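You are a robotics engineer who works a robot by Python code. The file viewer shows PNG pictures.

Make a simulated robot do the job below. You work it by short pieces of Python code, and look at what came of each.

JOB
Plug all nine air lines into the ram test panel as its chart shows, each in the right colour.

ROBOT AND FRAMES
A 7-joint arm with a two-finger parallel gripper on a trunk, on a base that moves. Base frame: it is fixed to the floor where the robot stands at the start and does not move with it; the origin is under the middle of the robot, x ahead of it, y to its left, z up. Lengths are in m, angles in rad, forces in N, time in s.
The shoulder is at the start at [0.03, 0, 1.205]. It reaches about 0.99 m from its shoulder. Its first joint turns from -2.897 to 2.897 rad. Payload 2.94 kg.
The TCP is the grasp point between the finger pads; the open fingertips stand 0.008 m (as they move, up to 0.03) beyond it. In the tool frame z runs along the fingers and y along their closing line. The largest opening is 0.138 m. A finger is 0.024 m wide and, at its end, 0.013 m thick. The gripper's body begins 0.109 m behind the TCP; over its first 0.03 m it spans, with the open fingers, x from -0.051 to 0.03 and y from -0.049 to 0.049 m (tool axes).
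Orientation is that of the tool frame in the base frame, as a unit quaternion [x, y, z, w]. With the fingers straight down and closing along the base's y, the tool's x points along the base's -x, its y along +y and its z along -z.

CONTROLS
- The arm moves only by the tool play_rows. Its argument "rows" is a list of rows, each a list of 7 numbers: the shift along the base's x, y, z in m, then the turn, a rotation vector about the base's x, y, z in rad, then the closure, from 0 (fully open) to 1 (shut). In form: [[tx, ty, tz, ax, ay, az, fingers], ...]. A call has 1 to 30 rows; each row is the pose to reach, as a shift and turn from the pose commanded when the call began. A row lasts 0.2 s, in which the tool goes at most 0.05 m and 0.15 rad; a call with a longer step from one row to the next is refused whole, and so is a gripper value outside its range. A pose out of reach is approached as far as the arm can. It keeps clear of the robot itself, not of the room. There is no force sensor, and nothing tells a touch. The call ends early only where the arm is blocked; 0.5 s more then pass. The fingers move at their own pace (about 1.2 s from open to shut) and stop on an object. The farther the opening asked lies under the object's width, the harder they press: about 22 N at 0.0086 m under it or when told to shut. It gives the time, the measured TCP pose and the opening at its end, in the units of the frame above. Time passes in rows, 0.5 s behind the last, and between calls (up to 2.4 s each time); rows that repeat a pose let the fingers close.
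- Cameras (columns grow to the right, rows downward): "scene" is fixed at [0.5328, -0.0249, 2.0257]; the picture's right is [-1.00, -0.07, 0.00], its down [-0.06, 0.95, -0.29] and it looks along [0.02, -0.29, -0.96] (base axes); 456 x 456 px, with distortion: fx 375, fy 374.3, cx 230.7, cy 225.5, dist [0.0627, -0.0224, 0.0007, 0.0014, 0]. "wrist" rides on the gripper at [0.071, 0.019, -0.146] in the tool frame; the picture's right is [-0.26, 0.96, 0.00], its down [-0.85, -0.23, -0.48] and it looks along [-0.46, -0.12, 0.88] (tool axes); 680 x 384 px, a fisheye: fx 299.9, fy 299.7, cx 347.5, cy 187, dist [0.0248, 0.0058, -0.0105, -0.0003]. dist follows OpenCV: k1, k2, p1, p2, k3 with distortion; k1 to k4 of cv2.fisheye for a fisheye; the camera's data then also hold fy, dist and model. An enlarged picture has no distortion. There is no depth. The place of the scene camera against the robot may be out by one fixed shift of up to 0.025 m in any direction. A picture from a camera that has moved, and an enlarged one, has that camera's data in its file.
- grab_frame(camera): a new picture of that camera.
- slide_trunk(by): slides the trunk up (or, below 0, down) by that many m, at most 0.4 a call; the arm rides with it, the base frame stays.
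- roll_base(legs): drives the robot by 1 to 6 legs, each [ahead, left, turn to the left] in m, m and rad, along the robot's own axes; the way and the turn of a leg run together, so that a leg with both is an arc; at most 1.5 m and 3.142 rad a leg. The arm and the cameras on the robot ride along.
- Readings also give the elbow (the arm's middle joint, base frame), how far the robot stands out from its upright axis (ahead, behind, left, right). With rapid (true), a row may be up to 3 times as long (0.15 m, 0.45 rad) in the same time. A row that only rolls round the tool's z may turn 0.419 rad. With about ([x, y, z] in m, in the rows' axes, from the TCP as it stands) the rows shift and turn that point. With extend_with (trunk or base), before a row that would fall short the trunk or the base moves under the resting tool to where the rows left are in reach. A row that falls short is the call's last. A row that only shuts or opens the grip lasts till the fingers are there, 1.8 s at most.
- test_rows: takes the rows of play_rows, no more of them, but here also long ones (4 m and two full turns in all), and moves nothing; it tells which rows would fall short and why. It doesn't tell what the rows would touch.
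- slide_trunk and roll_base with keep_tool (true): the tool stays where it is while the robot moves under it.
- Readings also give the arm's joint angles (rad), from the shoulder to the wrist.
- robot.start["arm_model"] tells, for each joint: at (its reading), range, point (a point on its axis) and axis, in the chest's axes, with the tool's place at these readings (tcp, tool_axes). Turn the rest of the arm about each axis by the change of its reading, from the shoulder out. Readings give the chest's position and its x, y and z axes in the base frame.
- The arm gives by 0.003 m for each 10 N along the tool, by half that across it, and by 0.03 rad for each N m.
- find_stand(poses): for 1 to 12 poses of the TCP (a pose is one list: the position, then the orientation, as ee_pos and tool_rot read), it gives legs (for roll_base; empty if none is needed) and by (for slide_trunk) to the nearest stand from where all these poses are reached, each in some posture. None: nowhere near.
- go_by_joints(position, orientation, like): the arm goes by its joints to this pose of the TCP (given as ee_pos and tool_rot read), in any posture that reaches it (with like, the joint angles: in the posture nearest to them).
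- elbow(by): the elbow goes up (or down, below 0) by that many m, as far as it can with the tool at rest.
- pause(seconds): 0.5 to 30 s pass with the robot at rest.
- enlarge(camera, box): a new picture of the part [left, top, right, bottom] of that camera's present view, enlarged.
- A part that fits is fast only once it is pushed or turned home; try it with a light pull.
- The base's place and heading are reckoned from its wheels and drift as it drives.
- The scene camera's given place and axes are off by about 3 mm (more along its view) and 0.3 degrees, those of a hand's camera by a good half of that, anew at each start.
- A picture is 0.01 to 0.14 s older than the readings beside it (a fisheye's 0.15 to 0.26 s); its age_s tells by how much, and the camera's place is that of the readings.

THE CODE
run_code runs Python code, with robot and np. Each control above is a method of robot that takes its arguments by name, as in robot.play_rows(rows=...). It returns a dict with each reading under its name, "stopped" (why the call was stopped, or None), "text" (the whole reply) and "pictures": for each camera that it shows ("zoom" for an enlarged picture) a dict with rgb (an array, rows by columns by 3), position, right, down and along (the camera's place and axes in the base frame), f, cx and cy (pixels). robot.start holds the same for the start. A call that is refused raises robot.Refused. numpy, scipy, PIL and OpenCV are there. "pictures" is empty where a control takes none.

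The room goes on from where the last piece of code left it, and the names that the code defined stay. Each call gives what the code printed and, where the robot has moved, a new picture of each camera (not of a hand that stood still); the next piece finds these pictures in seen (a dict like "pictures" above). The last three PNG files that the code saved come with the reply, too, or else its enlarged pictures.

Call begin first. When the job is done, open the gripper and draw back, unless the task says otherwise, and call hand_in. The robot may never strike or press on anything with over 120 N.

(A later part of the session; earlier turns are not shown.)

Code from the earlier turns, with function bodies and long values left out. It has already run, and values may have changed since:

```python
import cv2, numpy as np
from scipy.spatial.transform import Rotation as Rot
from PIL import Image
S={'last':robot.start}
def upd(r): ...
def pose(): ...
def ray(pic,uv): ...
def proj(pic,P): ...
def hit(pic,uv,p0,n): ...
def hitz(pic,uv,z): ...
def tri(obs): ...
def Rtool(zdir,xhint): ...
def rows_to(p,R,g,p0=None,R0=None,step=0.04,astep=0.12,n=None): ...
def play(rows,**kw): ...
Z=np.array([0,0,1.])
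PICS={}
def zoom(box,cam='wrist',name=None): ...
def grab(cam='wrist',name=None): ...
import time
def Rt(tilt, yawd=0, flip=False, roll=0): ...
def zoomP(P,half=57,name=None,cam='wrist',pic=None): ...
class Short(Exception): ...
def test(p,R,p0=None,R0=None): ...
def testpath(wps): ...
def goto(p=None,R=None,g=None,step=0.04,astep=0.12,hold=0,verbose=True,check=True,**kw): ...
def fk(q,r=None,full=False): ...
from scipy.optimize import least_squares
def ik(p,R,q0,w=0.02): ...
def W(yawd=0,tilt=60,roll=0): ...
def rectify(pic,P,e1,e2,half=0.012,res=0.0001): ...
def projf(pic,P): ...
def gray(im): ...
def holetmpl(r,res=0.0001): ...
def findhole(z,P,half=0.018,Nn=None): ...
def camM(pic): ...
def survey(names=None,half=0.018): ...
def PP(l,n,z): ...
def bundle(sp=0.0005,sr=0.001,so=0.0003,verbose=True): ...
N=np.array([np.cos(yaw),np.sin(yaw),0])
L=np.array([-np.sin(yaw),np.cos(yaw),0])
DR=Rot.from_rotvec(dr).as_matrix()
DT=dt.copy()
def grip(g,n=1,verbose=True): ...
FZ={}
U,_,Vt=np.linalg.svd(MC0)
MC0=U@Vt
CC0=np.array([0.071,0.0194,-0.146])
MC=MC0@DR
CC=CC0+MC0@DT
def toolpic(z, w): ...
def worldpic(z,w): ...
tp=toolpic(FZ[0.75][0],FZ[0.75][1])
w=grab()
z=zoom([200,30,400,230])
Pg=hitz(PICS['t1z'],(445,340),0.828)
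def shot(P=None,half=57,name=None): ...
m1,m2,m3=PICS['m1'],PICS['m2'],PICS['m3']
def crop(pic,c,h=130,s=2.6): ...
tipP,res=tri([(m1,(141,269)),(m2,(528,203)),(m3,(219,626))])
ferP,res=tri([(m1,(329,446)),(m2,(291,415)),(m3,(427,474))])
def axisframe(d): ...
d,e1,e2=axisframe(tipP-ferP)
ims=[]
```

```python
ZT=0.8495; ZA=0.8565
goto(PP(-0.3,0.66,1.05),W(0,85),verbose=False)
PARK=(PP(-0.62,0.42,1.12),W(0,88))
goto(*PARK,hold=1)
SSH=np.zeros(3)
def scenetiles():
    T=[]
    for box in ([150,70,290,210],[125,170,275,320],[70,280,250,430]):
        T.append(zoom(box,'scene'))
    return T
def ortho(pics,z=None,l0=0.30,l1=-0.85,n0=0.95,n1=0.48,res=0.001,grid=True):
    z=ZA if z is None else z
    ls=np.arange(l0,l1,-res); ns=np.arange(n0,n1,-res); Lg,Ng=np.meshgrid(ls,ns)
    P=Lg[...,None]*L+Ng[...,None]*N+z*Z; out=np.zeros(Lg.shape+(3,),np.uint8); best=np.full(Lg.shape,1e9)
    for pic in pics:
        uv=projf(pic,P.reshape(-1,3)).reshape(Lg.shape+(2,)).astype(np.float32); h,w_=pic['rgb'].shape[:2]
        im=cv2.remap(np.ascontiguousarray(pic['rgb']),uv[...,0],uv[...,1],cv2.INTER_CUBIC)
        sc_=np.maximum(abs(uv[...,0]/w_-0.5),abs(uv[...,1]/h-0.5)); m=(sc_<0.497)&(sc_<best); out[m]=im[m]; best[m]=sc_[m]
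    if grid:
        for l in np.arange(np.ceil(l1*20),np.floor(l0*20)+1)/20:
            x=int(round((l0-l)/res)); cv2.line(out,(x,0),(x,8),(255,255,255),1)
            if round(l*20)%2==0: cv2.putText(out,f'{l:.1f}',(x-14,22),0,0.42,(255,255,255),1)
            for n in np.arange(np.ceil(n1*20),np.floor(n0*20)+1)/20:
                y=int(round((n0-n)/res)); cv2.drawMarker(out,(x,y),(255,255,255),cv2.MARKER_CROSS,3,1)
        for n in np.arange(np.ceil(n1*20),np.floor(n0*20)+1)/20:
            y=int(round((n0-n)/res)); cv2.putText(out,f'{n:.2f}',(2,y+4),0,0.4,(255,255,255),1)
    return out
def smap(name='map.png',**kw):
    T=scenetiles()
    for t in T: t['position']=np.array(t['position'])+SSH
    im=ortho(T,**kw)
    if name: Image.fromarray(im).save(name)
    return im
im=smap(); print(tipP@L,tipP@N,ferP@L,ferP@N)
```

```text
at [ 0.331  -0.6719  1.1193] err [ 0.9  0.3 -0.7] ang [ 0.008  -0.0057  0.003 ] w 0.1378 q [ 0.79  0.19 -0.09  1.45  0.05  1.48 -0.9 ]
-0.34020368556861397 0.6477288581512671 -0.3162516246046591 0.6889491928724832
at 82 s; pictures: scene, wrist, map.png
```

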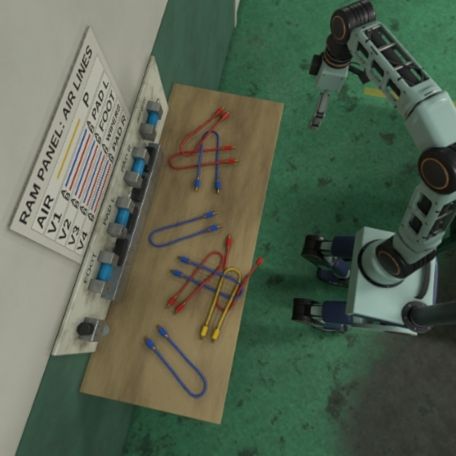

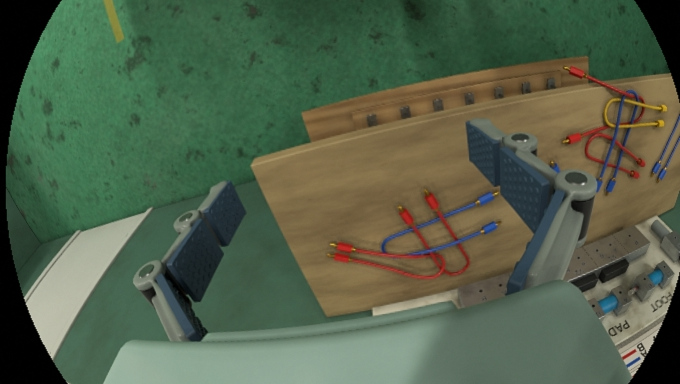

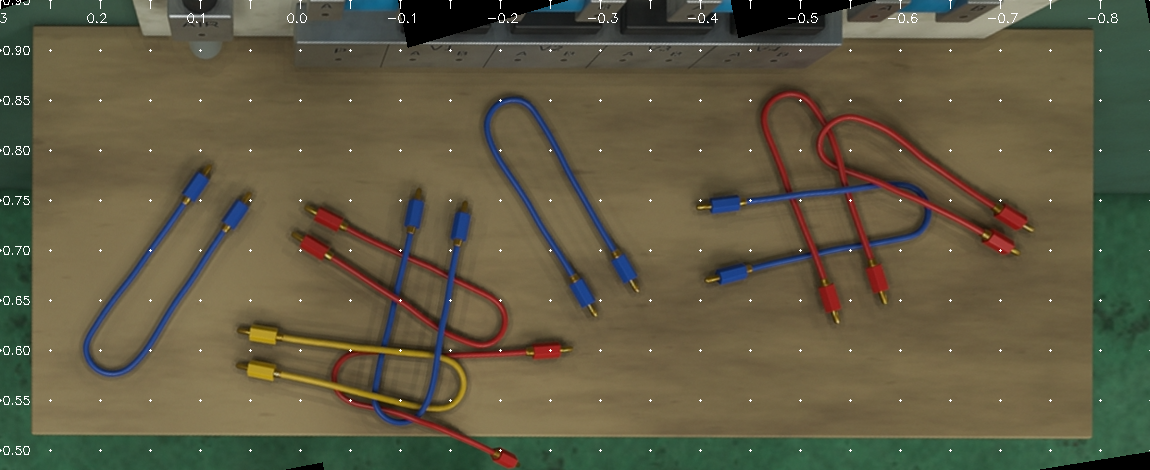

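```python
SSH=-0.003*L-0.011*N
from scipy.ndimage import map_coordinates
LB_,RH,RN,LN=0.027,0.0079,0.0029,0.014
def ring(s,r,n=24,ph=0): a=np.arange(n)*2*np.pi/n+ph; return np.c_[np.full(n,s),r*np.cos(a),r*np.sin(a)]
PARTS=[np.r_[ring(0,RH,6),ring(-LB_,RH,6)],np.r_[ring(0,RN),ring(0.0115,RN),ring(0.013,0.0019),ring(LN,0.0007)],np.r_[ring(-LB_,0.0045),ring(-0.0335,0.0039)],np.r_[ring(-0.0335,0.0033),ring(-0.046,0.0045)]]
def satmap(rgb):
    f=cv2.GaussianBlur(rgb.astype(np.float32),(0,0),0.8); mx=f.max(2); mn=f.min(2)
    s=(mx-mn)/(mx+6); return np.clip((s-0.46)/0.22,0,1).astype(np.float32)
def plugR(d,roll=0,up=Z):
    d=np.array(d,float)/np.linalg.norm(d); e1=np.cross(up,d); e1/=np.linalg.norm(e1)
    return np.stack([d,e1,np.cross(d,e1)],1)@Rot.from_rotvec([roll,0,0]).as_matrix()
def silh(pic,c,M,step=5):
    hulls=[];out=[]
    for V in PARTS:
        uv=projf(pic,c+V@M.T).astype(np.float32); i=cv2.convexHull(uv,returnPoints=False)[:,0]; hulls.append((uv[i],V[i]))
    for k,(uv,V) in enumerate(hulls[:3]):
        cen=uv.mean(0); seg=np.linalg.norm(np.roll(uv,-1,0)-uv,axis=1); cum=np.r_[0,np.cumsum(seg)]
        for s in np.arange(step/2,cum[-1],step if k!=1 else step*0.6):
            j=np.searchsorted(cum,s,side='right')-1; j2=(j+1)%len(uv); t=(s-cum[j])/seg[j]; p=uv[j]*(1-t)+uv[j2]*t
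            e=(uv[j2]-uv[j])/seg[j]; nr=np.array([e[1],-e[0]]); nr*=np.sign(nr@(p-cen))
            if any(cv2.pointPolygonTest(hulls[m][0],(float(p[0]),float(p[1])),True)>-3 for m in range(4) if m!=k): continue
            out.append((V[j]*(1-t)+V[j2]*t,nr,k))
    return np.array([o[0] for o in out]),np.array([o[1] for o in out]),np.array([o[2] for o in out]),hulls
def fitplug(pic,c,M,prior,ranges=(22,14,8,5,4),sm=None,keep=None):
    # prior(c,M)->residual vector
    if sm is None: sm=satmap(pic['rgb'])
    c=np.array(c,float); M=M.copy()
    for rg in ranges:
        V,nr,kk,_=silh(pic,c,M); uv=projf(pic,c+V@M.T); ts=np.arange(-rg-3,rg+3.01,0.5)
        pts=uv[:,None,:]+ts[None,:,None]*nr[:,None,:]
        pr=map_coordinates(sm,[pts[...,1],pts[...,0]],order=1,mode='nearest')
        g=np.zeros_like(pr); cs=np.cumsum(pr,1); k=6
        g[:,k:-k]=((cs[:,k:-k]-cs[:,:-2*k])-(cs[:,2*k:]-cs[:,k:-k]))/k
        j=np.argmax(g*np.exp(-0.5*(ts/(1.5*rg))**2),1); gm=g[np.arange(len(j)),j]; ok=gm>0.35
        if keep is not None: ok&=keep(c+V@M.T,kk)
        tgt=uv+(ts[j]+0.25)[:,None]*nr
        def f(x):
            c2=c+x[:3]; M2=M@Rot.from_rotvec(x[3:]).as_matrix()
            r=((projf(pic,c2+V[ok]@M2.T)-tgt[ok])*nr[ok]).sum(1); s=max(1.0,rg/6)
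            r=np.sign(r)*np.sqrt(np.log1p((r/s)**2))*0.7
            return np.r_[r,prior(c2,M2)]
        s=least_squares(f,np.zeros(6),x_scale=[1e-3]*3+[0.05]*3,diff_step=None); c=c+s.x[:3]; M=M@Rot.from_rotvec(s.x[3:]).as_matrix()
    r=((projf(pic,c+V[ok]@M.T)-tgt[ok])*nr[ok]).sum(1)
    return c,M,dict(n=len(V),inl=int((abs(r)<1.5).sum()),noz=(int(((abs(r)<1.5)&(kk[ok]==1)).sum()),int((kk==1).sum())),cost=s.cost)
def drawplug(pic,c,M,half=170,extra=None,size=340):
    im=np.ascontiguousarray(pic['rgb']).copy(); _,_,_,hulls=silh(pic,c,M)
    for uv,_ in hulls[:3]: cv2.polylines(im,[np.round(uv*16).astype(np.int32)],True,(0,255,0),1,cv2.LINE_AA,4)
    for P in (extra or []): 
        u,v=projf(pic,P); cv2.drawMarker(im,(int(round(u)),int(round(v))),(255,0,255),cv2.MARKER_CROSS,11,1)
    u,v=projf(pic,c-0.008*M[:,0]); u=int(np.clip(u,half,680-half)); v=int(np.clip(v,half,680-half))
    return cv2.resize(im[v-half:v+half,u-half:u+half],(size,size),interpolation=cv2.INTER_AREA)
def dirv(yawd): return Rot.from_euler('z',yawd,degrees=True).apply(N)
def yawof(d): return float(np.degrees(np.arctan2(d@L,d@N)))
def coarse(pic,c0,yaw0,rng=0.012,dy=25,z=ZA):
    sm=satmap(pic['rgb']); smp=dict(pic); smp['rgb']=sm; res=0.0004; best=None
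    s=np.arange(-0.040,0.0201,res); t=np.arange(-0.014,0.01401,res); Sg,Tg=np.meshgrid(s,t)
    T=(((Sg<0)&(Sg>-LB_)&(abs(Tg)<0.0078))|((Sg>=0)&(Sg<0.0135)&(abs(Tg)<0.003))|((Sg<=-LB_)&(Sg>-0.0335)&(abs(Tg)<0.0042))|((Sg<-0.033)&(abs(Tg)<0.003))).astype(np.float32)
    c0=np.array([c0[0],c0[1],z])
    for yw in np.arange(yaw0-dy,yaw0+dy+0.1,2.5):
        d=dirv(yw); e=np.cross(Z,d); im=rectify(smp,c0,d,e,half=0.041+rng,res=res); m=cv2.matchTemplate(im,T,cv2.TM_CCOEFF_NORMED); n=im.shape[0]//2
        ys,xs=np.mgrid[:m.shape[0],:m.shape[1]]; a=(xs-n)*res+0.040; b=(ys-n)*res+0.014; m[np.hypot(a,b)>rng]=-1
        k=np.unravel_index(np.argmax(m),m.shape)
        if best is None or m[k]>best[0]: best=(float(m[k]),c0+a[k]*d+b[k]*e,yw)
    return best
def findplug(pic,c0,yaw0,rng=0.012,dy=25,z=ZA,sz=0.0007):
    scr,c,yw=coarse(pic,c0,yaw0,rng,dy,z)
    pri=lambda c,M: np.array([(c[2]-z)/sz,M[2,0]/0.04,M[2,1]/0.3])
    c,M,info=fitplug(pic,c,plugR(dirv(yw)),pri,ranges=(12,8,5,4)); info['score']=round(scr,2)
    return c,M,info
ims=[]
for m in (m1,m2,m3):
    c,M,info=findplug(m,tipP-0.014*d+0.004*L,yawof(d)+8); print(c,yawof(M[:,0]),M[2],info); ims.append(drawplug(m,c,M))
Image.fromarray(np.hstack(ims)).save('fit.png')
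```

```text
[ 0.6074 -0.4212  0.8562] -149.88939613466275 [ 0.0227 -0.0563  0.9982] {'n': 137, 'inl': 90, 'noz': (50, 53), 'cost': np.float64(10.725329529292681), 'score': 0.91}
[ 0.6067 -0.4212  0.8555] -147.82727718747284 [0.0652 0.0277 0.9975] {'n': 167, 'inl': 141, 'noz': (61, 66), 'cost': np.float64(10.524973548140578), 'score': 0.94}
[ 0.6074 -0.4217  0.8561] -150.7046627202373 [ 0.041  -0.036   0.9985] {'n': 134, 'inl': 118, 'noz': (45, 45), 'cost': np.float64(6.082667065336481), 'score': 0.91}
at 82 s; pictures: fit.png
```

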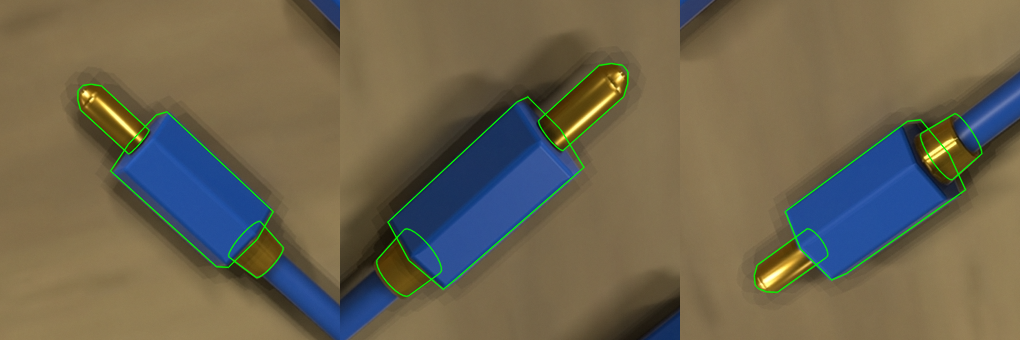

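```python
def mkparts(LBv,RHv,RNv,LNv,cone,FL,FR1,FR2):
    return [np.r_[ring(0,RHv,6),ring(-LBv,RHv,6)],np.r_[ring(0,RNv),ring(LNv-cone,RNv),ring(LNv-cone*0.4,RNv*0.62),ring(LNv,0.0007)],np.r_[ring(-LBv,FR1),ring(-LBv-FL,FR2)],np.r_[ring(-LBv-FL,0.0033),ring(-LBv-FL-0.012,0.0045)]]
def edges(pic,sm,fl,c,M,rg,keep=None):
    V,nr,kk,_=silh(pic,c,M); uv=projf(pic,c+V@M.T); ts=np.arange(-rg-3,rg+3.01,0.5)
    pts=uv[:,None,:]+ts[None,:,None]*nr[:,None,:]
    pr=map_coordinates(sm,[pts[...,1],pts[...,0]],order=1,mode='nearest')
    g=np.zeros_like(pr); cs=np.cumsum(pr,1); k=6
    g[:,k:-k]=((cs[:,k:-k]-cs[:,:-2*k])-(cs[:,2*k:]-cs[:,k:-k]))/k
    j=np.argmax(g*np.exp(-0.5*(ts/(1.5*rg))**2),1); gm=g[np.arange(len(j)),j]; ok=gm>0.3
    if keep is not None: ok&=keep(c+V@M.T,kk)
    tgt=uv+(ts[j]+0.25)[:,None]*nr
    t2=np.arange(-3,3.01,0.25); pts=tgt[:,None,:]+t2[None,:,None]*nr[:,None,:]
    col=np.stack([map_coordinates(fl[...,i],[pts[...,1],pts[...,0]],order=1,mode='nearest') for i in range(3)],-1)
    a=col[:,:3].mean(1); b=col[:,-3:].mean(1); dd=a-b; al=np.clip(np.einsum('ntc,nc->nt',col-b[:,None],dd)/(np.sum(dd*dd,1)[:,None]+1e-6),0,1)
    off=np.where(np.linalg.norm(dd,axis=1)>14,al.mean(1)*6.25-3.125,0)
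    return V,nr,kk,ok,tgt+np.clip(off,-1.5,1.5)[:,None]*nr
def fitplug(pic,c,M,prior,ranges=(22,14,8,5,4),keep=None):
    sm=satmap(pic['rgb']); fl=pic['rgb'].astype(np.float32)
    c=np.array(c,float); M=M.copy()
    for rg in ranges:
        V,nr,kk,ok,tgt=edges(pic,sm,fl,c,M,rg,keep)
        def f(x):
            c2=c+x[:3]; M2=M@Rot.from_rotvec(x[3:]).as_matrix()
            r=((projf(pic,c2+V[ok]@M2.T)-tgt[ok])*nr[ok]).sum(1); s=max(1.0,rg/6)
            r=np.sign(r)*np.sqrt(np.log1p((r/s)**2))*0.7
            return np.r_[r,prior(c2,M2)]
        s=least_squares(f,np.zeros(6),x_scale=[1e-3]*3+[0.05]*3); c=c+s.x[:3]; M=M@Rot.from_rotvec(s.x[3:]).as_matrix()
    r=((projf(pic,c+V[ok]@M.T)-tgt[ok])*nr[ok]).sum(1)
    return c,M,dict(n=len(V),inl=int((abs(r)<1.5).sum()),noz=(int(((abs(r)<1.5)&(kk[ok]==1)).sum()),int((kk==1).sum())),cost=round(float(s.cost+0.25*np.log1p(9)*(~ok).sum()),1))
from scipy.optimize import minimize
st=[findplug(m,tipP-0.014*d,yawof(d))[:2] for m in (m1,m2,m3)]
pri=lambda c,M: np.array([(c[2]-ZA)/0.0005,M[2,0]/0.005,M[2,1]/0.02])
dims=np.array([0.027,0.0079,0.0029,0.014,0.0025,0.0065,0.0045,0.0039])
def cost(dm):
    global PARTS
    PARTS=mkparts(*dm); t=0
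    for m,(c,M) in zip((m1,m2,m3),st):
        i=fitplug(m,c,M,pri,ranges=(6,5,4))[2]; t+=i['cost']/i['n']
    return t
t0=time.time(); b=cost(dims)
for it in range(2):
  for i in range(8):
    for sgn in (1,-1):
        while True:
            dm=dims.copy(); dm[i]+=sgn*(0.0001 if i in(1,2,6,7) else 0.00025); v=cost(dm)
            if v<b-1e-4: b=v;dims=dm
            else: break
  print(b,dims*1000,time.time()-t0)
PARTS=mkparts(*dims); ims=[]
for m in (m1,m2,m3):
    c,M,info=findplug(m,tipP-0.014*d+0.004*L,yawof(d)+8,sz=0.01); print(c,yawof(M[:,0]),M[2],info); ims.append(drawplug(m,c,M))
Image.fromarray(np.hstack(ims)).save('fit.png')
```

```text
0.4174352786963387 [25.75  7.7   2.9  14.5   2.5   6.    4.5   4.  ] 19.5754075050354
0.4174352786963387 [25.75  7.7   2.9  14.5   2.5   6.    4.5   4.  ] 29.894672393798828
[ 0.6077 -0.4206  0.8568] -148.2161029203856 [ 0.0178 -0.2224  0.9748] {'n': 132, 'inl': 96, 'noz': (50, 55), 'cost': 29.5, 'score': 0.91}
[ 0.6073 -0.4215  0.8566] -149.92659485259193 [-0.0108 -0.0335  0.9994] {'n': 169, 'inl': 157, 'noz': (66, 71), 'cost': 9.1, 'score': 0.94}
[ 0.6054 -0.4251  0.8498] -149.363481099063 [0.0075 0.0205 0.9998] {'n': 125, 'inl': 111, 'noz': (43, 43), 'cost': 15.5, 'score': 0.91}
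at 82 s; pictures: fit.png
```

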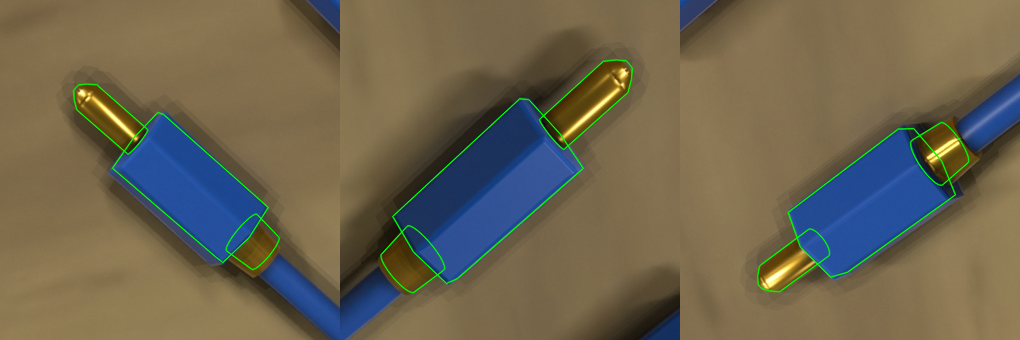

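```python
MASKC=['b','r','y']
def satmap(rgb):
    f=cv2.GaussianBlur(rgb.astype(np.float32),(0,0),0.8); R_,G_,B_=f[...,0],f[...,1],f[...,2]
    o=np.clip(((G_-B_)/(G_+B_+8)-0.27)/0.14,0,1)
    if 'b' in MASKC: o=np.maximum(o,np.clip(((B_-R_)/(B_+R_+15)-0.0)/0.16,0,1))
    if 'r' in MASKC: o=np.maximum(o,np.clip(((R_-G_)/(R_+G_+15)-0.15)/0.15,0,1))
    return cv2.morphologyEx(o.astype(np.float32),cv2.MORPH_CLOSE,np.ones((3,3),np.uint8))
dims=np.array([0.0265,0.0079,0.0029,0.014,0.0025,0.0065,0.0045,0.0039]); PARTS=mkparts(*dims)
st=[findplug(m,tipP-0.014*d,yawof(d))[:2] for m in (m1,m2,m3)]
b=cost(dims)
for it in range(2):
  for i in range(8):
    for sgn in (1,-1):
        while True:
            dm=dims.copy(); dm[i]+=sgn*(0.0001 if i in(1,2,6,7) else 0.00025); v=cost(dm)
            if v<b-1e-4: b=v;dims=dm
            else: break
  print(b,dims*1000)
PARTS=mkparts(*dims); ims=[]; ims2=[]
for m in (m1,m2,m3):
    c,M,info=findplug(m,tipP-0.014*d+0.004*L,yawof(d)+8,sz=0.01); print(c,yawof(M[:,0]),M[2],info); ims.append(drawplug(m,c,M))
    q=dict(m); q['rgb']=cv2.cvtColor((satmap(m['rgb'])*255).astype(np.uint8),cv2.COLOR_GRAY2RGB); ims2.append(drawplug(q,c,M))
Image.fromarray(np.vstack([np.hstack(ims),np.hstack(ims2)])).save('fit.png')
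```

```text
0.1454389650597081 [26.    7.9   2.9  14.25  2.25  6.75  4.5   3.9 ]
0.13368230368100598 [26.    7.9   2.9  14.    2.    6.75  4.5   3.9 ]
[ 0.6077 -0.4209  0.8569] -149.7195272421276 [0.0046 0.0422 0.9991] {'n': 136, 'inl': 134, 'noz': (52, 54), 'cost': 3.6, 'score': 0.97}
[ 0.6071 -0.4214  0.8562] -149.79616309083923 [-0.0055 -0.0129  0.9999] {'n': 167, 'inl': 162, 'noz': (63, 68), 'cost': 3.8, 'score': 0.96}
[ 0.6072 -0.4221  0.8554] -149.90596766530956 [0.0041 0.0146 0.9999] {'n': 133, 'inl': 125, 'noz': (37, 44), 'cost': 10.1, 'score': 0.95}
at 82 s; pictures: fit.png
```

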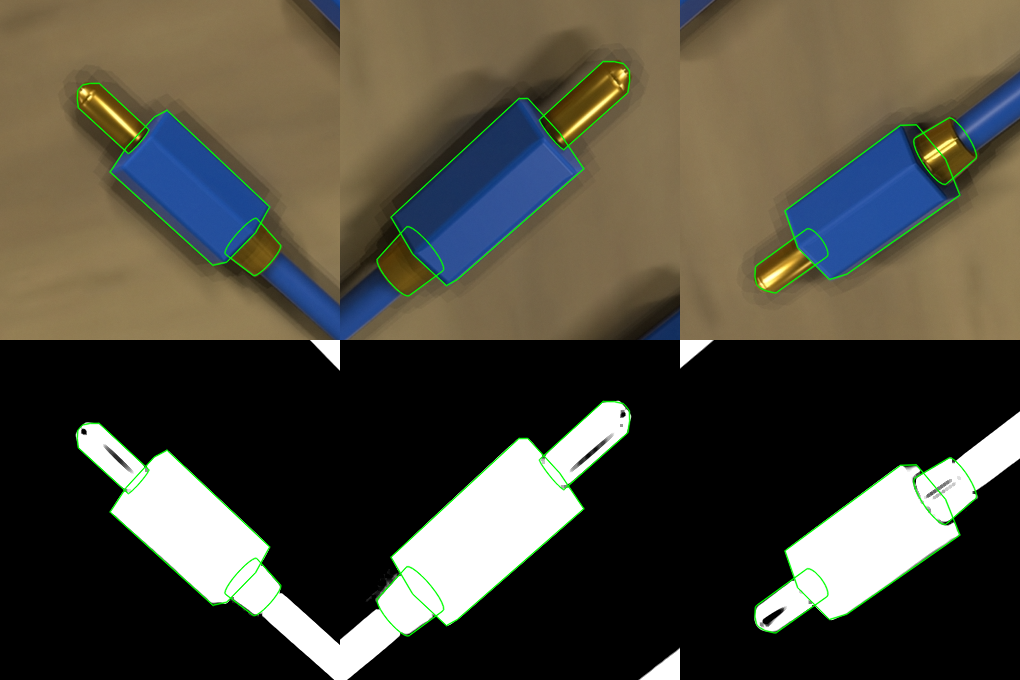

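```python
LB_=0.026
CC=CC+np.array([0,-0.0007,0]); DT=MC0.T@(CC-CC0)
S['cp']=S['cp']+np.array([0.0007,0.0,-0.0012])
TILT=65
def camtool(w):
    R=camM(w)@MC0.T; return np.array(w['position'])-R@CC0,R
def gw(width): return float(1-width/0.137)
def grasp_tcp(c,d,tilt=None,back=0.0025,clear=0.001):
    t=np.radians(TILT if tilt is None else tilt); dh=np.array([d[0],d[1],0]); dh/=np.linalg.norm(dh)
    fw=0.029*np.cos(t)+0.012*np.sin(t)+back; up=0.029*np.sin(t)+0.012*abs(np.cos(t))+clear-0.007
    return c-fw*dh+up*Z
def turn_to(p,yawd,tilt=None,**kw):
    # yaw is unwrapped: goes through the given numbers, never the short way round
    tilt=TILT if tilt is None else tilt
    y0=S['yaw']; t0=S['tilt']; p0=S['cp'].copy(); p=np.array(p,float); k=max(1,int(np.ceil(abs(yawd-y0)/80)))
    hold=kw.pop('hold',0); vb=kw.pop('verbose',True)
    for i in range(1,k+1):
        yy=y0+(yawd-y0)*i/k; tt=t0+(tilt-t0)*i/k
        r=goto(p0+(p-p0)*i/k,W(yy,tt),hold=hold if i==k else 0,verbose=vb and i==k,**kw); S['yaw']=yy; S['tilt']=tt
    return r
S['yaw']=0; S['tilt']=88
def look(c0,yaw0,rng=0.012,dy=25,z=ZA,sz=0.001,save='fit.png',half=57):
    w=grab(); zp=worldpic(zoomP(np.array(c0)-0.008*dirv(yaw0),half,pic=w),w)
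    c,M,info=findplug(zp,c0,yaw0,rng,dy,z,sz); p,R=camtool(w)
    print('plug l,n,z',round(c@L,4),round(c@N,4),round(c[2],4),'yaw',round(yawof(M[:,0]),1),'pitch/roll',M[2,:2],info)
    if save: Image.fromarray(drawplug(zp,c,M,half=300,size=450)).save(save)
    return dict(c=c,M=M,p=p,R=R,info=info,pic=zp,yaw=yaw0+(yawof(M[:,0])-yaw0+180)%360-180)
c0=PP(0.047,0.606,ZA)
turn_to(PP(-0.3,0.62,1.08),0,80,g=gw(0.028))
turn_to(grasp_tcp(c0,dirv(81))+0.12*Z,81,hold=2)
zoom([200,0,480,230])
turn_to(grasp_tcp(c0,dirv(81))+0.035*Z,81,hold=2)
K=look(c0,81)
```

```text
at [ 0.5737 -0.3829  1.0816] err [1.2 0.1 1.6] ang [0.0043 0.0036 0.0006] w 0.0283 q [ 0.3   0.21  0.3   1.55 -0.06  1.22 -0.  ]
at [ 0.6016 -0.0638  1.0029] err [ 2.4 -1.9  1. ] ang [-0.0056  0.0002  0.0037] w 0.0283 q [ 0.11  0.46  0.66  1.59  0.09  0.93 -1.  ]
at [ 0.5997 -0.0632  0.9165] err [ 0.5 -1.3 -0.4] ang [-0.001   0.0012  0.0026] w 0.0283 q [ 0.11  0.57  0.67  1.71  0.03  0.72 -1.02]
plug l,n,z 0.0408 0.6066 0.86 yaw 80.9 pitch/roll [-0.121  -0.0628] {'n': 138, 'inl': 117, 'noz': (11, 31), 'cost': 28.3, 'score': 0.88}
at 89 s; pictures: scene, wrist, fit.png
```

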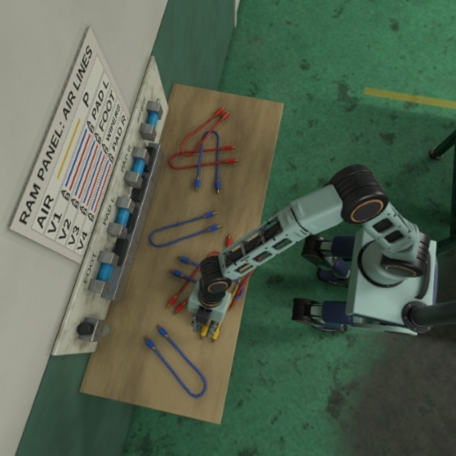

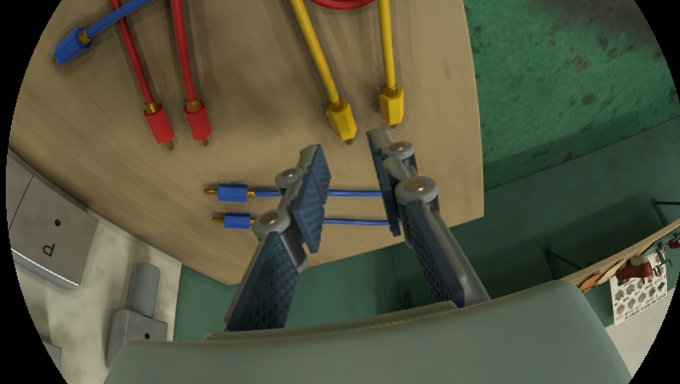

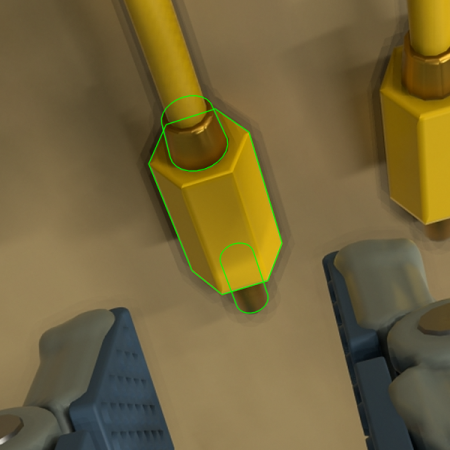

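```python
PICS['y1']=K['pic']; cy=K['c']
turn_to(S['cp']+0.04*Z,81,verbose=False)
turn_to(cy+0.09*Z+0.02*N-0.015*L,0,70,hold=2); shot(cy-0.008*L-0.015*N,65,'y2')
turn_to(cy+0.11*Z+0.03*N-0.03*L,-30,88,hold=2); shot(cy-0.008*L-0.015*N,65,'y3')
```

```text
at [ 0.6252 -0.0631  0.9508] err [ 1.  -1.9  0.8] ang [0.0059 0.0002 0.0018] w 0.0283 q [-0.61  0.45  0.03  1.61 -0.3   0.8   0.81]
at [ 0.6333 -0.0776  0.9724] err [ 1.3 -0.1  2.4] ang [0.0016 0.0005 0.0026] w 0.0283 q [-0.52  0.63  0.01  1.21 -0.03  1.28  1.05]
at 95 s; pictures: scene, wrist, 370_zoom.png, 374_zoom.png
```

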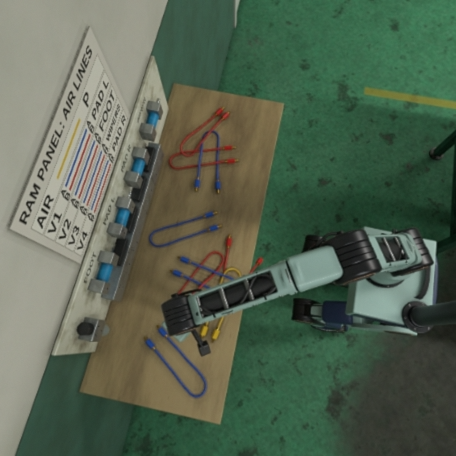

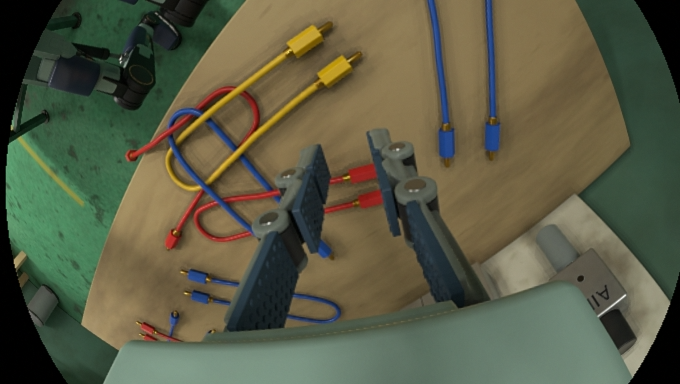

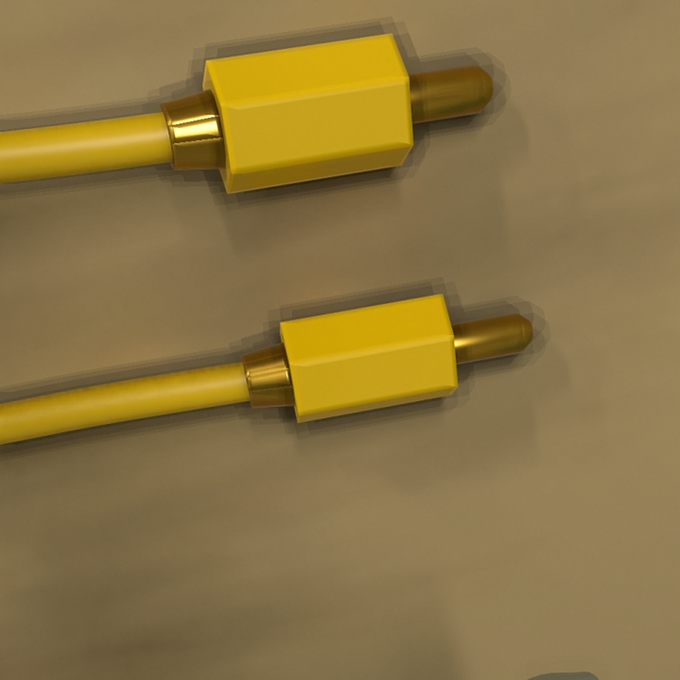

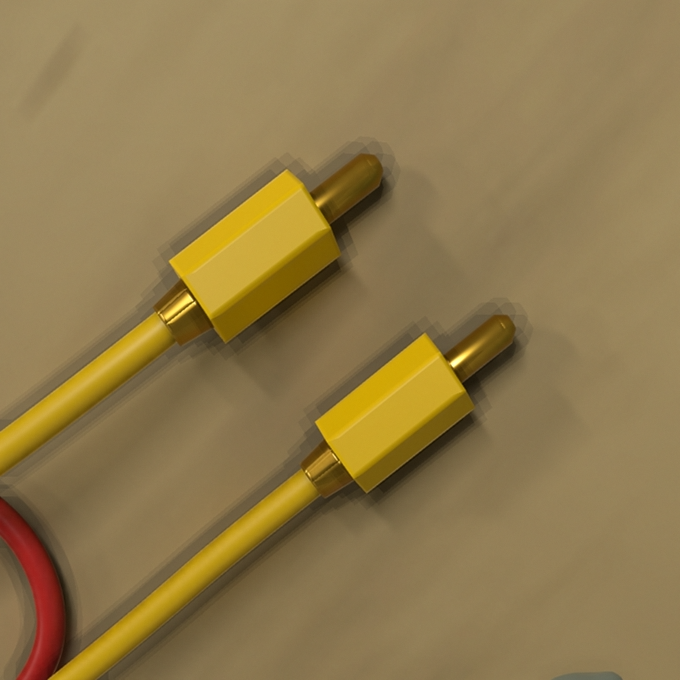

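```python
y2,y3=PICS['y2'],PICS['y3']
print(tri([(y2,(533,327)),(y3,(513,320))]),tri([(y2,(246,384)),(y3,(309,479))]))
DIM={'b':dims.copy(),'r':dims.copy()}
dy_=dims.copy(); dy_[1]=0.009; dy_[2]=0.0034; PARTS=mkparts(*dy_)
Ty,_=tri([(y2,(533,327)),(y3,(513,320))]); zy=0.8575
st=[findplug(m,Ty-0.014*dirv(81),81,z=zy,sz=0.002)[:2] for m in (y2,y3)]
def costy(dm):
    global PARTS
    PARTS=mkparts(*dm); t=0
    for m,(c,M) in zip((y2,y3),st):
        i=fitplug(m,c,M,lambda c,M: np.array([(c[2]-zy)/0.0005,M[2,0]/0.03,M[2,1]/0.05]),ranges=(6,5,4))[2]; t+=i['cost']/i['n']
    return t
b=costy(dy_)
for it in range(2):
  for i in range(8):
    for sgn in (1,-1):
        while True:
            dm=dy_.copy(); dm[i]+=sgn*(0.0001 if i in(1,2,6,7) else 0.00025); v=costy(dm)
            if v<b-1e-4: b=v;dy_=dm
            else: break
  print(b,dy_*1000)
DIM['y']=dy_; PARTS=mkparts(*dy_); ims=[]
for m in (y2,y3,PICS['y1']):
    c,M,info=findplug(m,Ty-0.014*dirv(81),81,z=zy,sz=0.002); print(c,yawof(M[:,0]),M[2],info); ims.append(drawplug(m,c,M))
Image.fromarray(np.hstack(ims)).save('fit.png')
z=zoom([110,70,290,260]); Image.fromarray(z['rgb']).save('pile.png')
```

```text
(array([ 0.6096, -0.0269,  0.8555]), array([0.0002, 0.0002])) (array([ 0.595 , -0.0712,  0.8646]), array([0.0003, 0.0003]))
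0.11004444851761902 [26.   8.1  2.9 14.   2.   6.5  4.5  3.9]
0.11004444851761902 [26.   8.1  2.9 14.   2.   6.5  4.5  3.9]
[ 0.606  -0.0404  0.8568] 81.49623215332679 [-0.0824 -0.0191  0.9964] {'n': 158, 'inl': 154, 'noz': (57, 60), 'cost': 8.7, 'score': 0.95}
[ 0.6054 -0.0407  0.8586] 81.41437182031652 [-0.0233 -0.052   0.9984] {'n': 140, 'inl': 139, 'noz': (55, 56), 'cost': 5.2, 'score': 0.93}
[ 0.6075 -0.0413  0.8572] 81.13185826123252 [-0.102  -0.0549  0.9933] {'n': 136, 'inl': 114, 'noz': (10, 30), 'cost': 19.1, 'score': 0.89}
at 95 s; pictures: fit.png, pile.png
```

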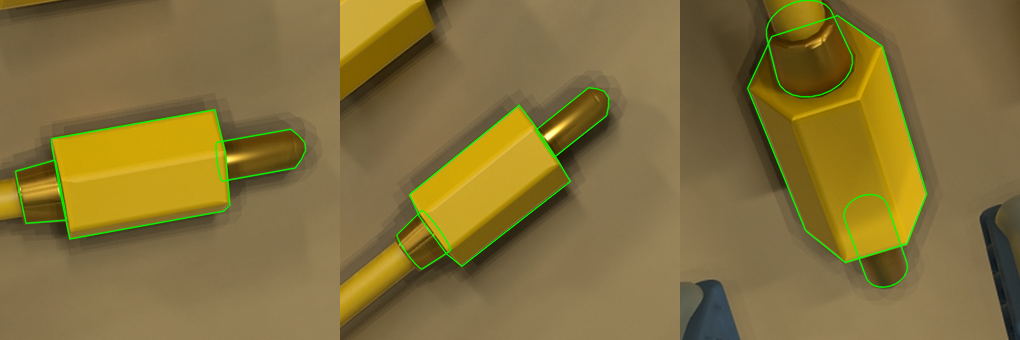

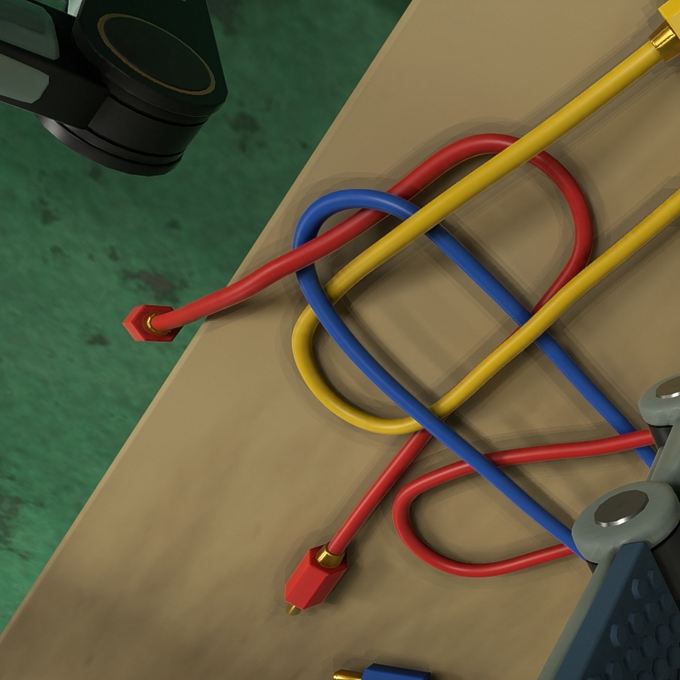

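```python
PARTS=mkparts(*dims)
def satmap(rgb):
    f=cv2.GaussianBlur(rgb.astype(np.float32),(0,0),0.8); R_,G_,B_=f[...,0],f[...,1],f[...,2]
    o=np.clip(((R_-B_)/(R_+B_+8)-0.33)/0.12,0,1)
    o=np.maximum(o,np.clip(((G_-B_)/(G_+B_+8)-0.27)/0.14,0,1))
    if 'b' in MASKC: o=np.maximum(o,np.clip(((B_-R_)/(B_+R_+15)-0.0)/0.16,0,1))
    return cv2.morphologyEx(o.astype(np.float32),cv2.MORPH_CLOSE,np.ones((3,3),np.uint8))
def findplug(pic,c0,yaw0,rng=0.012,dy=25,z=ZA,sz=0.0007,sp=0.08):
    scr,c,yw=coarse(pic,c0,yaw0,rng,dy,z)
    pri=lambda c,M: np.array([(c[2]-z)/sz,M[2,0]/sp,M[2,1]/0.3])
    c,M,info=fitplug(pic,c,plugR(dirv(yw)),pri,ranges=(16,12,8,5,4)); info['score']=round(scr,2)
    return c,M,info
MASKC=['y']
c0=np.array([0.606,-0.0407,ZA])
turn_to(grasp_tcp(c0,dirv(81),70)+0.05*Z,81,70,verbose=False)
turn_to(grasp_tcp(c0,dirv(81),70)+0.03*Z,81,70,hold=2)
K=look(c0,81,sz=0.0005)
tg=grasp_tcp(K['c'],K['M'][:,0],70); print(tg,K['p'],S['cp'])
turn_to(S['cp']+tg-K['p']+0.002*Z,K['yaw'],70,step=0.01,hold=2)
K=look(K['c'],81,sz=0.0005,save='fit2.png'); print('left to go',grasp_tcp(K['c'],K['M'][:,0],70)-K['p'])
```

```text
at [ 0.6002 -0.0628  0.9121] err [1.1 0.6 0.2] ang [0.0037 0.0039 0.0013] w 0.0283 q [-0.    0.56  0.57  1.66 -0.    0.78 -0.96]
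plug l,n,z 0.043 0.6076 0.858 yaw 80.9 pitch/roll [-0.1035 -0.0659] {'n': 147, 'inl': 95, 'noz': (15, 35), 'cost': 37.1, 'score': 0.88}
[ 0.6008 -0.0642  0.8833] [ 0.6019 -0.0633  0.9124] [ 0.5991 -0.0634  0.9119]
at [ 0.5992 -0.065   0.8853] err [ 1.2 -0.8  0.5] ang [ 0.004   0.0046 -0.0009] w 0.0283 q [-0.    0.6   0.56  1.7  -0.02  0.72 -0.96]
plug l,n,z 0.0436 0.6058 0.8577 yaw 80.5 pitch/roll [-0.1143 -0.0673] {'n': 146, 'inl': 83, 'noz': (9, 30), 'cost': 44.5, 'score': 0.78}
left to go [ 0.0007 -0.0001 -0.0026]
at 101 s; pictures: scene, wrist, fit.png, fit2.png
```

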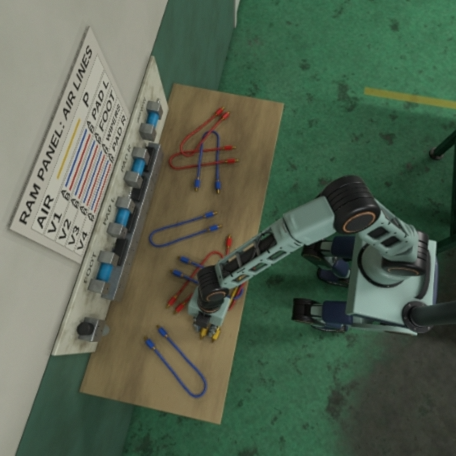

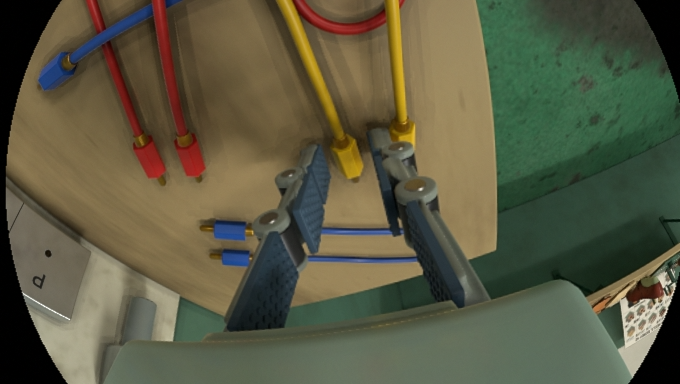

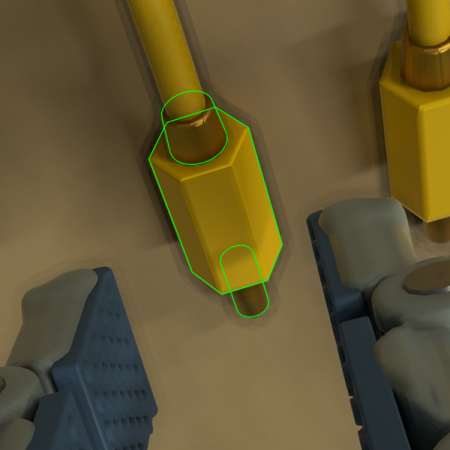

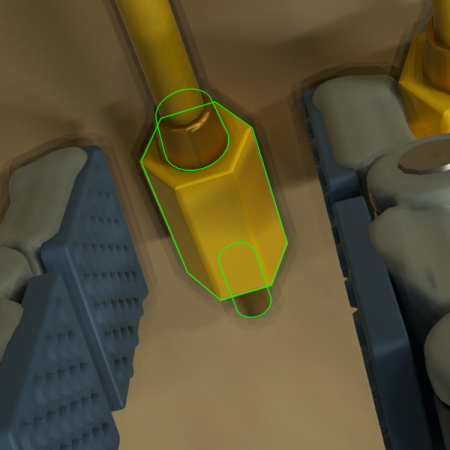

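```python
goto(S['cp']+[0.0005,0,-0.0025],hold=1)
grip(gw(0.018),1); grip(1.0,2)
def handzoom():
    w=grab(); z=zoom([293,100,407,214]); return toolpic(z,w),worldpic(z,w),w
tp,wp,w=handzoom(); Image.fromarray(tp['rgb']).save('a.png')
goto(S['cp']+0.04*Z+0.01*L,step=0.01,hold=2)
tp,wp,w=handzoom(); Image.fromarray(tp['rgb']).save('b.png')
```

```text
at [ 0.5983 -0.0647  0.883 ] err [-0.2 -0.5  0.7] ang [ 0.004   0.0046 -0.0009] w 0.0283 q [-0.01  0.6   0.56  1.7  -0.02  0.72 -0.96]
width 0.0185
width 0.0162
at [ 0.6004 -0.0533  0.9229] err [0.5 1.  0.6] ang [-0.0006  0.0036  0.0003] w 0.0162 q [-0.03  0.55  0.56  1.64 -0.01  0.81 -0.93]
at 105 s; pictures: scene, wrist, a.png, b.png
```

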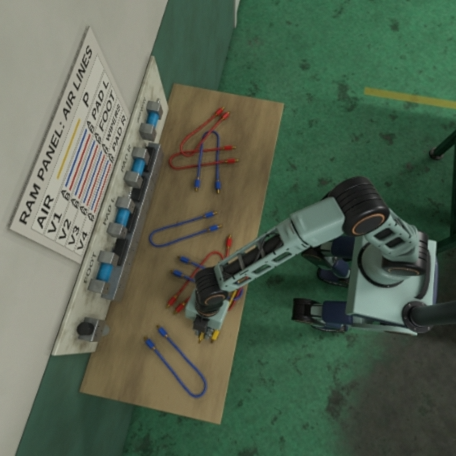

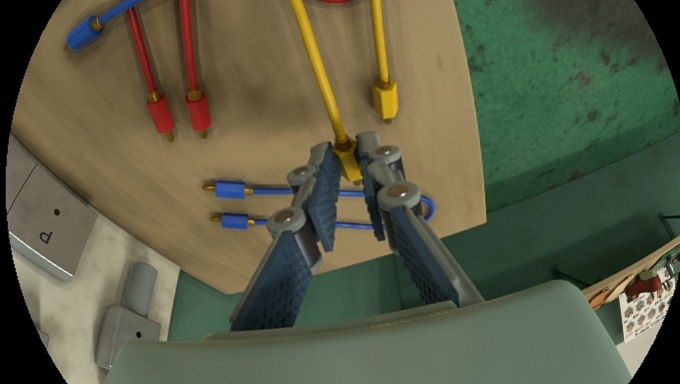

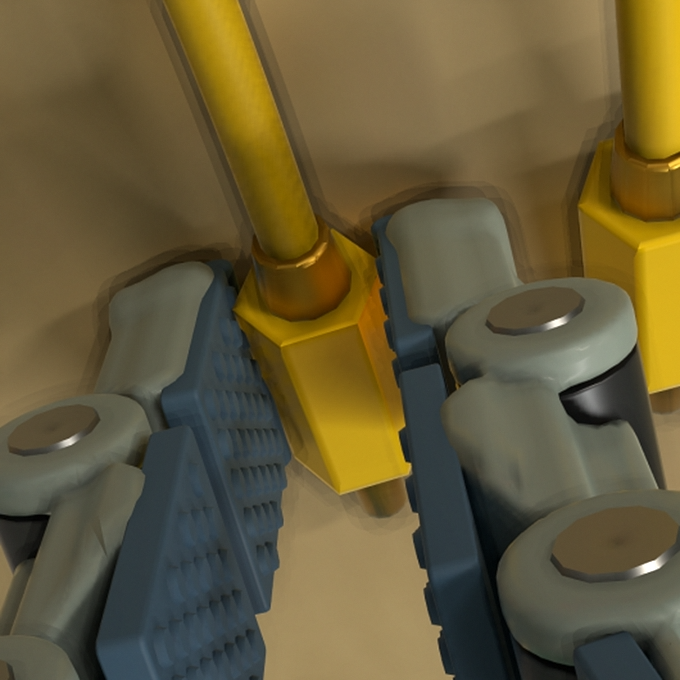

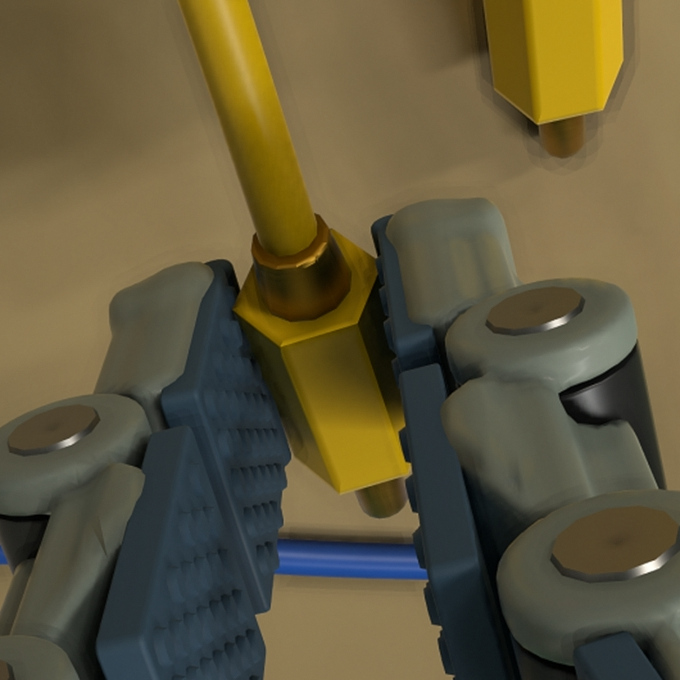

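```python
PICS['yh']=tp
def sview(box=(90,200,290,420),name='s.png'):
    z=zoom(list(box),'scene'); Image.fromarray(z['rgb']).save(name); return z
goto(S['cp']+0.07*Z+0.09*L+0.02*N,step=0.012,hold=2)
sview(name='s1.png')
goto(S['cp']+0.08*Z+0.03*L+0.03*N,step=0.012,hold=2)
sview(name='s2.png')
```

```text
at [0.6332 0.0312 0.9923] err [ 1.1 -0.9  0. ] ang [-0.0005  0.0062  0.0024] w 0.0162 q [-0.25  0.65  0.53  1.26 -0.08  1.05 -0.75]
at [0.6668 0.0573 1.0724] err [ 0.8 -0.3  0.1] ang [-0.0022  0.0024  0.    ] w 0.0162 q [-0.38  0.78  0.5   0.78 -0.12  1.38 -0.71]
at 110 s; pictures: scene, wrist, s1.png, s2.png
```

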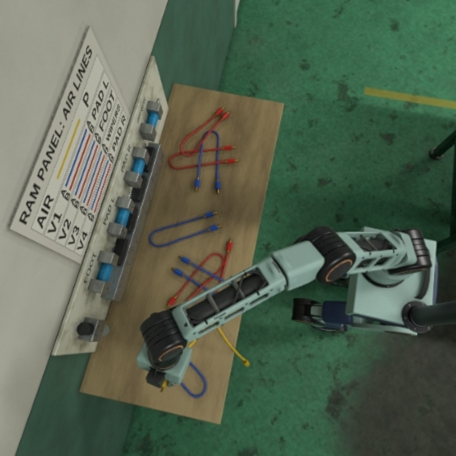

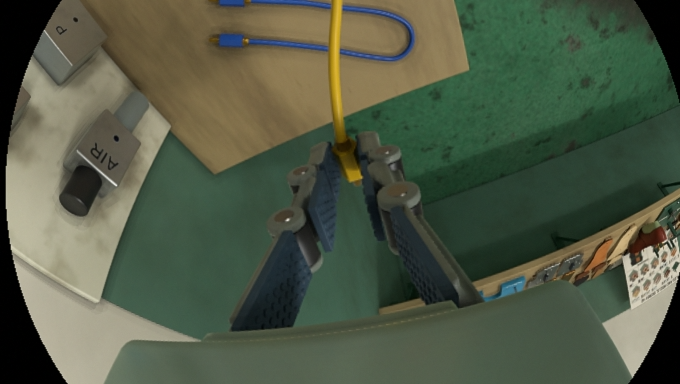

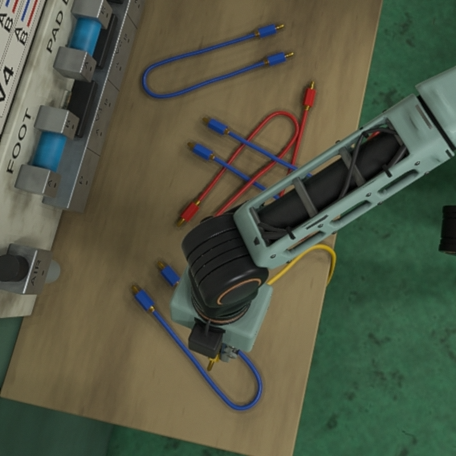

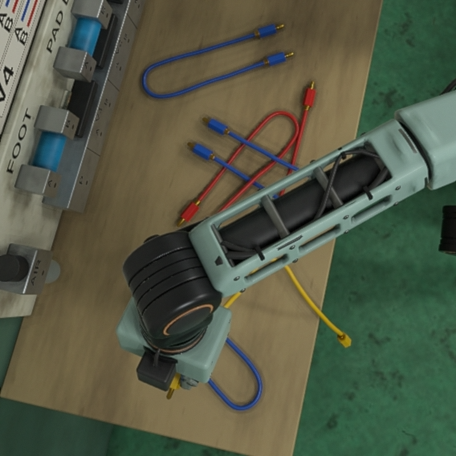

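```python
r=upd(robot.slide_trunk(by=0.12)); S['cp']=S['cp']+0.12*Z; print(r['ee_pos'],S['cp'])
sview((90,200,320,430),name='s1.png')
turn_to(PP(0.05,0.72,1.2),110,75,step=0.015,astep=0.05,hold=3)
sview((90,200,320,430),name='s2.png')
```

```text
[0.6661, 0.0555, 1.1915] [0.666  0.0576 1.1923]
Traceback (most recent call last):
  File "code30", line 4, in <module>
    turn_to(PP(0.05,0.72,1.2),110,75,step=0.015,astep=0.05,hold=3)
    ~~~~~~~^^^^^^^^^^^^^^^^^^^^^^^^^^^^^^^^^^^^^^^^^^^^^^^^^^^^^^^
  File "code24", line 20, in turn_to
    r=goto(p0+(p-p0)*i/k,W(yy,tt),hold=hold if i==k else 0,verbose=vb and i==k,**kw); S['yaw']=yy; S['tilt']=tt
  File "code9", line 18, in goto
    if 'every row is in reach' not in t: raise Short('test: '+t)
                                         ^^^^^^^^^^^^^^^^^^^^^^^
Short: test: would fall short: row 1 (row 1: the arm is stretched; short by 0.057 m and 0.227 rad; no clear posture reaches the last pose from here; it does with the base 0.1 m ahead and 0.0 to the left; it does with the tool turned by [0.105, -0.489, -0.14] rad about the base axes; with extend_with the robot looks for a place from which the rows are in reach)
at 113 s; pictures: scene, wrist, s1.png
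```

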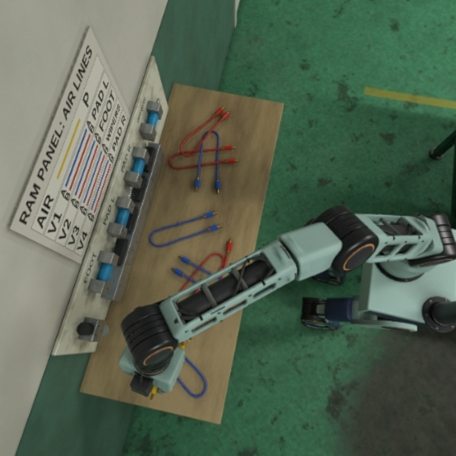

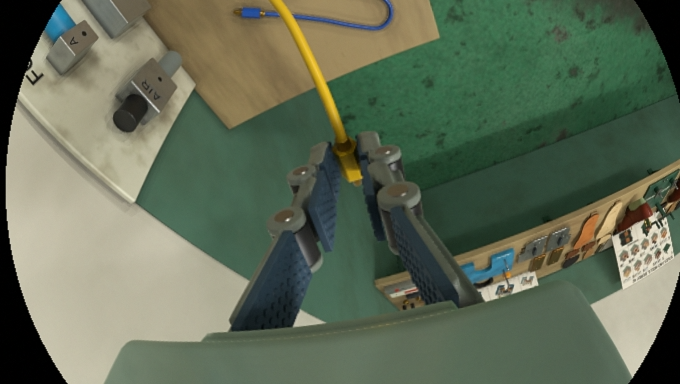

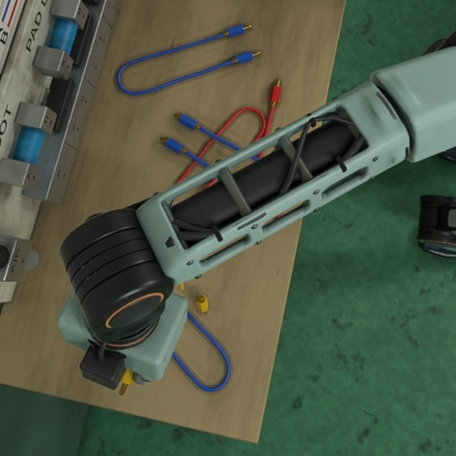

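```python
turn_to(PP(0.0,0.64,1.21),40,65,step=0.015,astep=0.06,verbose=False)
turn_to(PP(-0.08,0.64,1.21),-70,65,step=0.015,astep=0.06,hold=5)
sview((90,200,320,430),name='s2.png')
```

```text
at [ 0.6228 -0.1673  1.2085] err [ 0.   0.5 -1.5] ang [ 0.0037 -0.0037  0.007 ] w 0.0162 q [-0.59  0.54 -0.03  1.09 -0.41  1.59  1.78]
at 127 s; pictures: scene, wrist, s2.png
```

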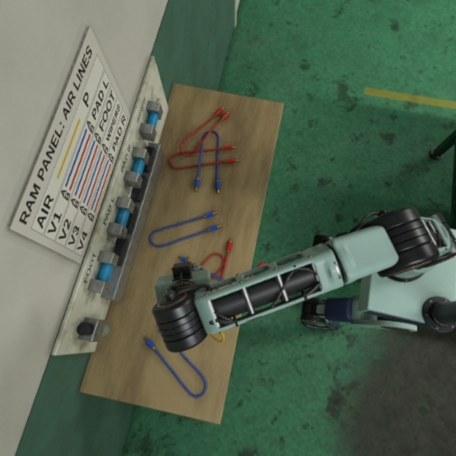

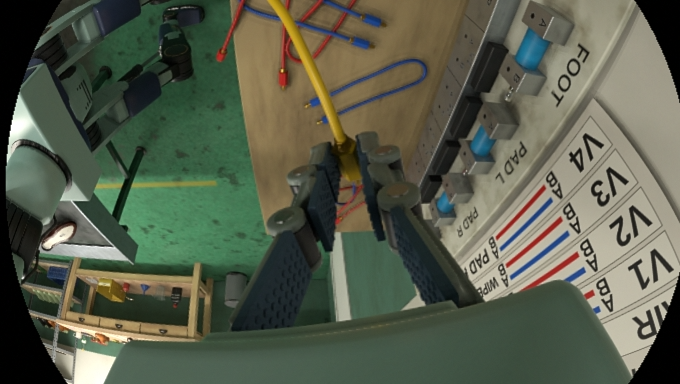

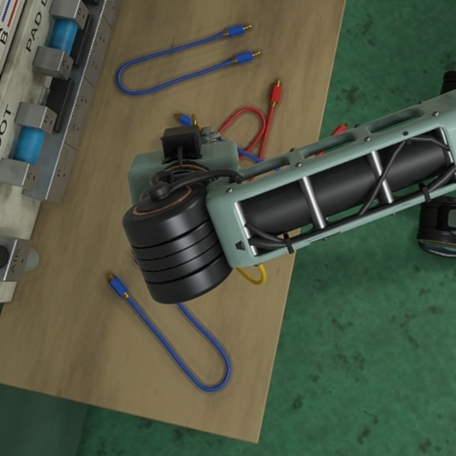

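```python
turn_to(PP(-0.25,0.66,1.25),0,65,step=0.02,astep=0.06,verbose=False)
turn_to(PP(-0.48,0.72,1.25),15,60,step=0.02,astep=0.06,hold=6)
sview((120,20,320,220),name='s2.png')
```

```text
at [ 0.6463 -0.5733  1.25  ] err [-0.3  1.8  0. ] ang [0.0016 0.0026 0.0019] w 0.0162 q [ 0.41  0.41 -0.08  1.21  0.42  1.15 -0.85]
at 138 s; pictures: scene, wrist, s2.png
```

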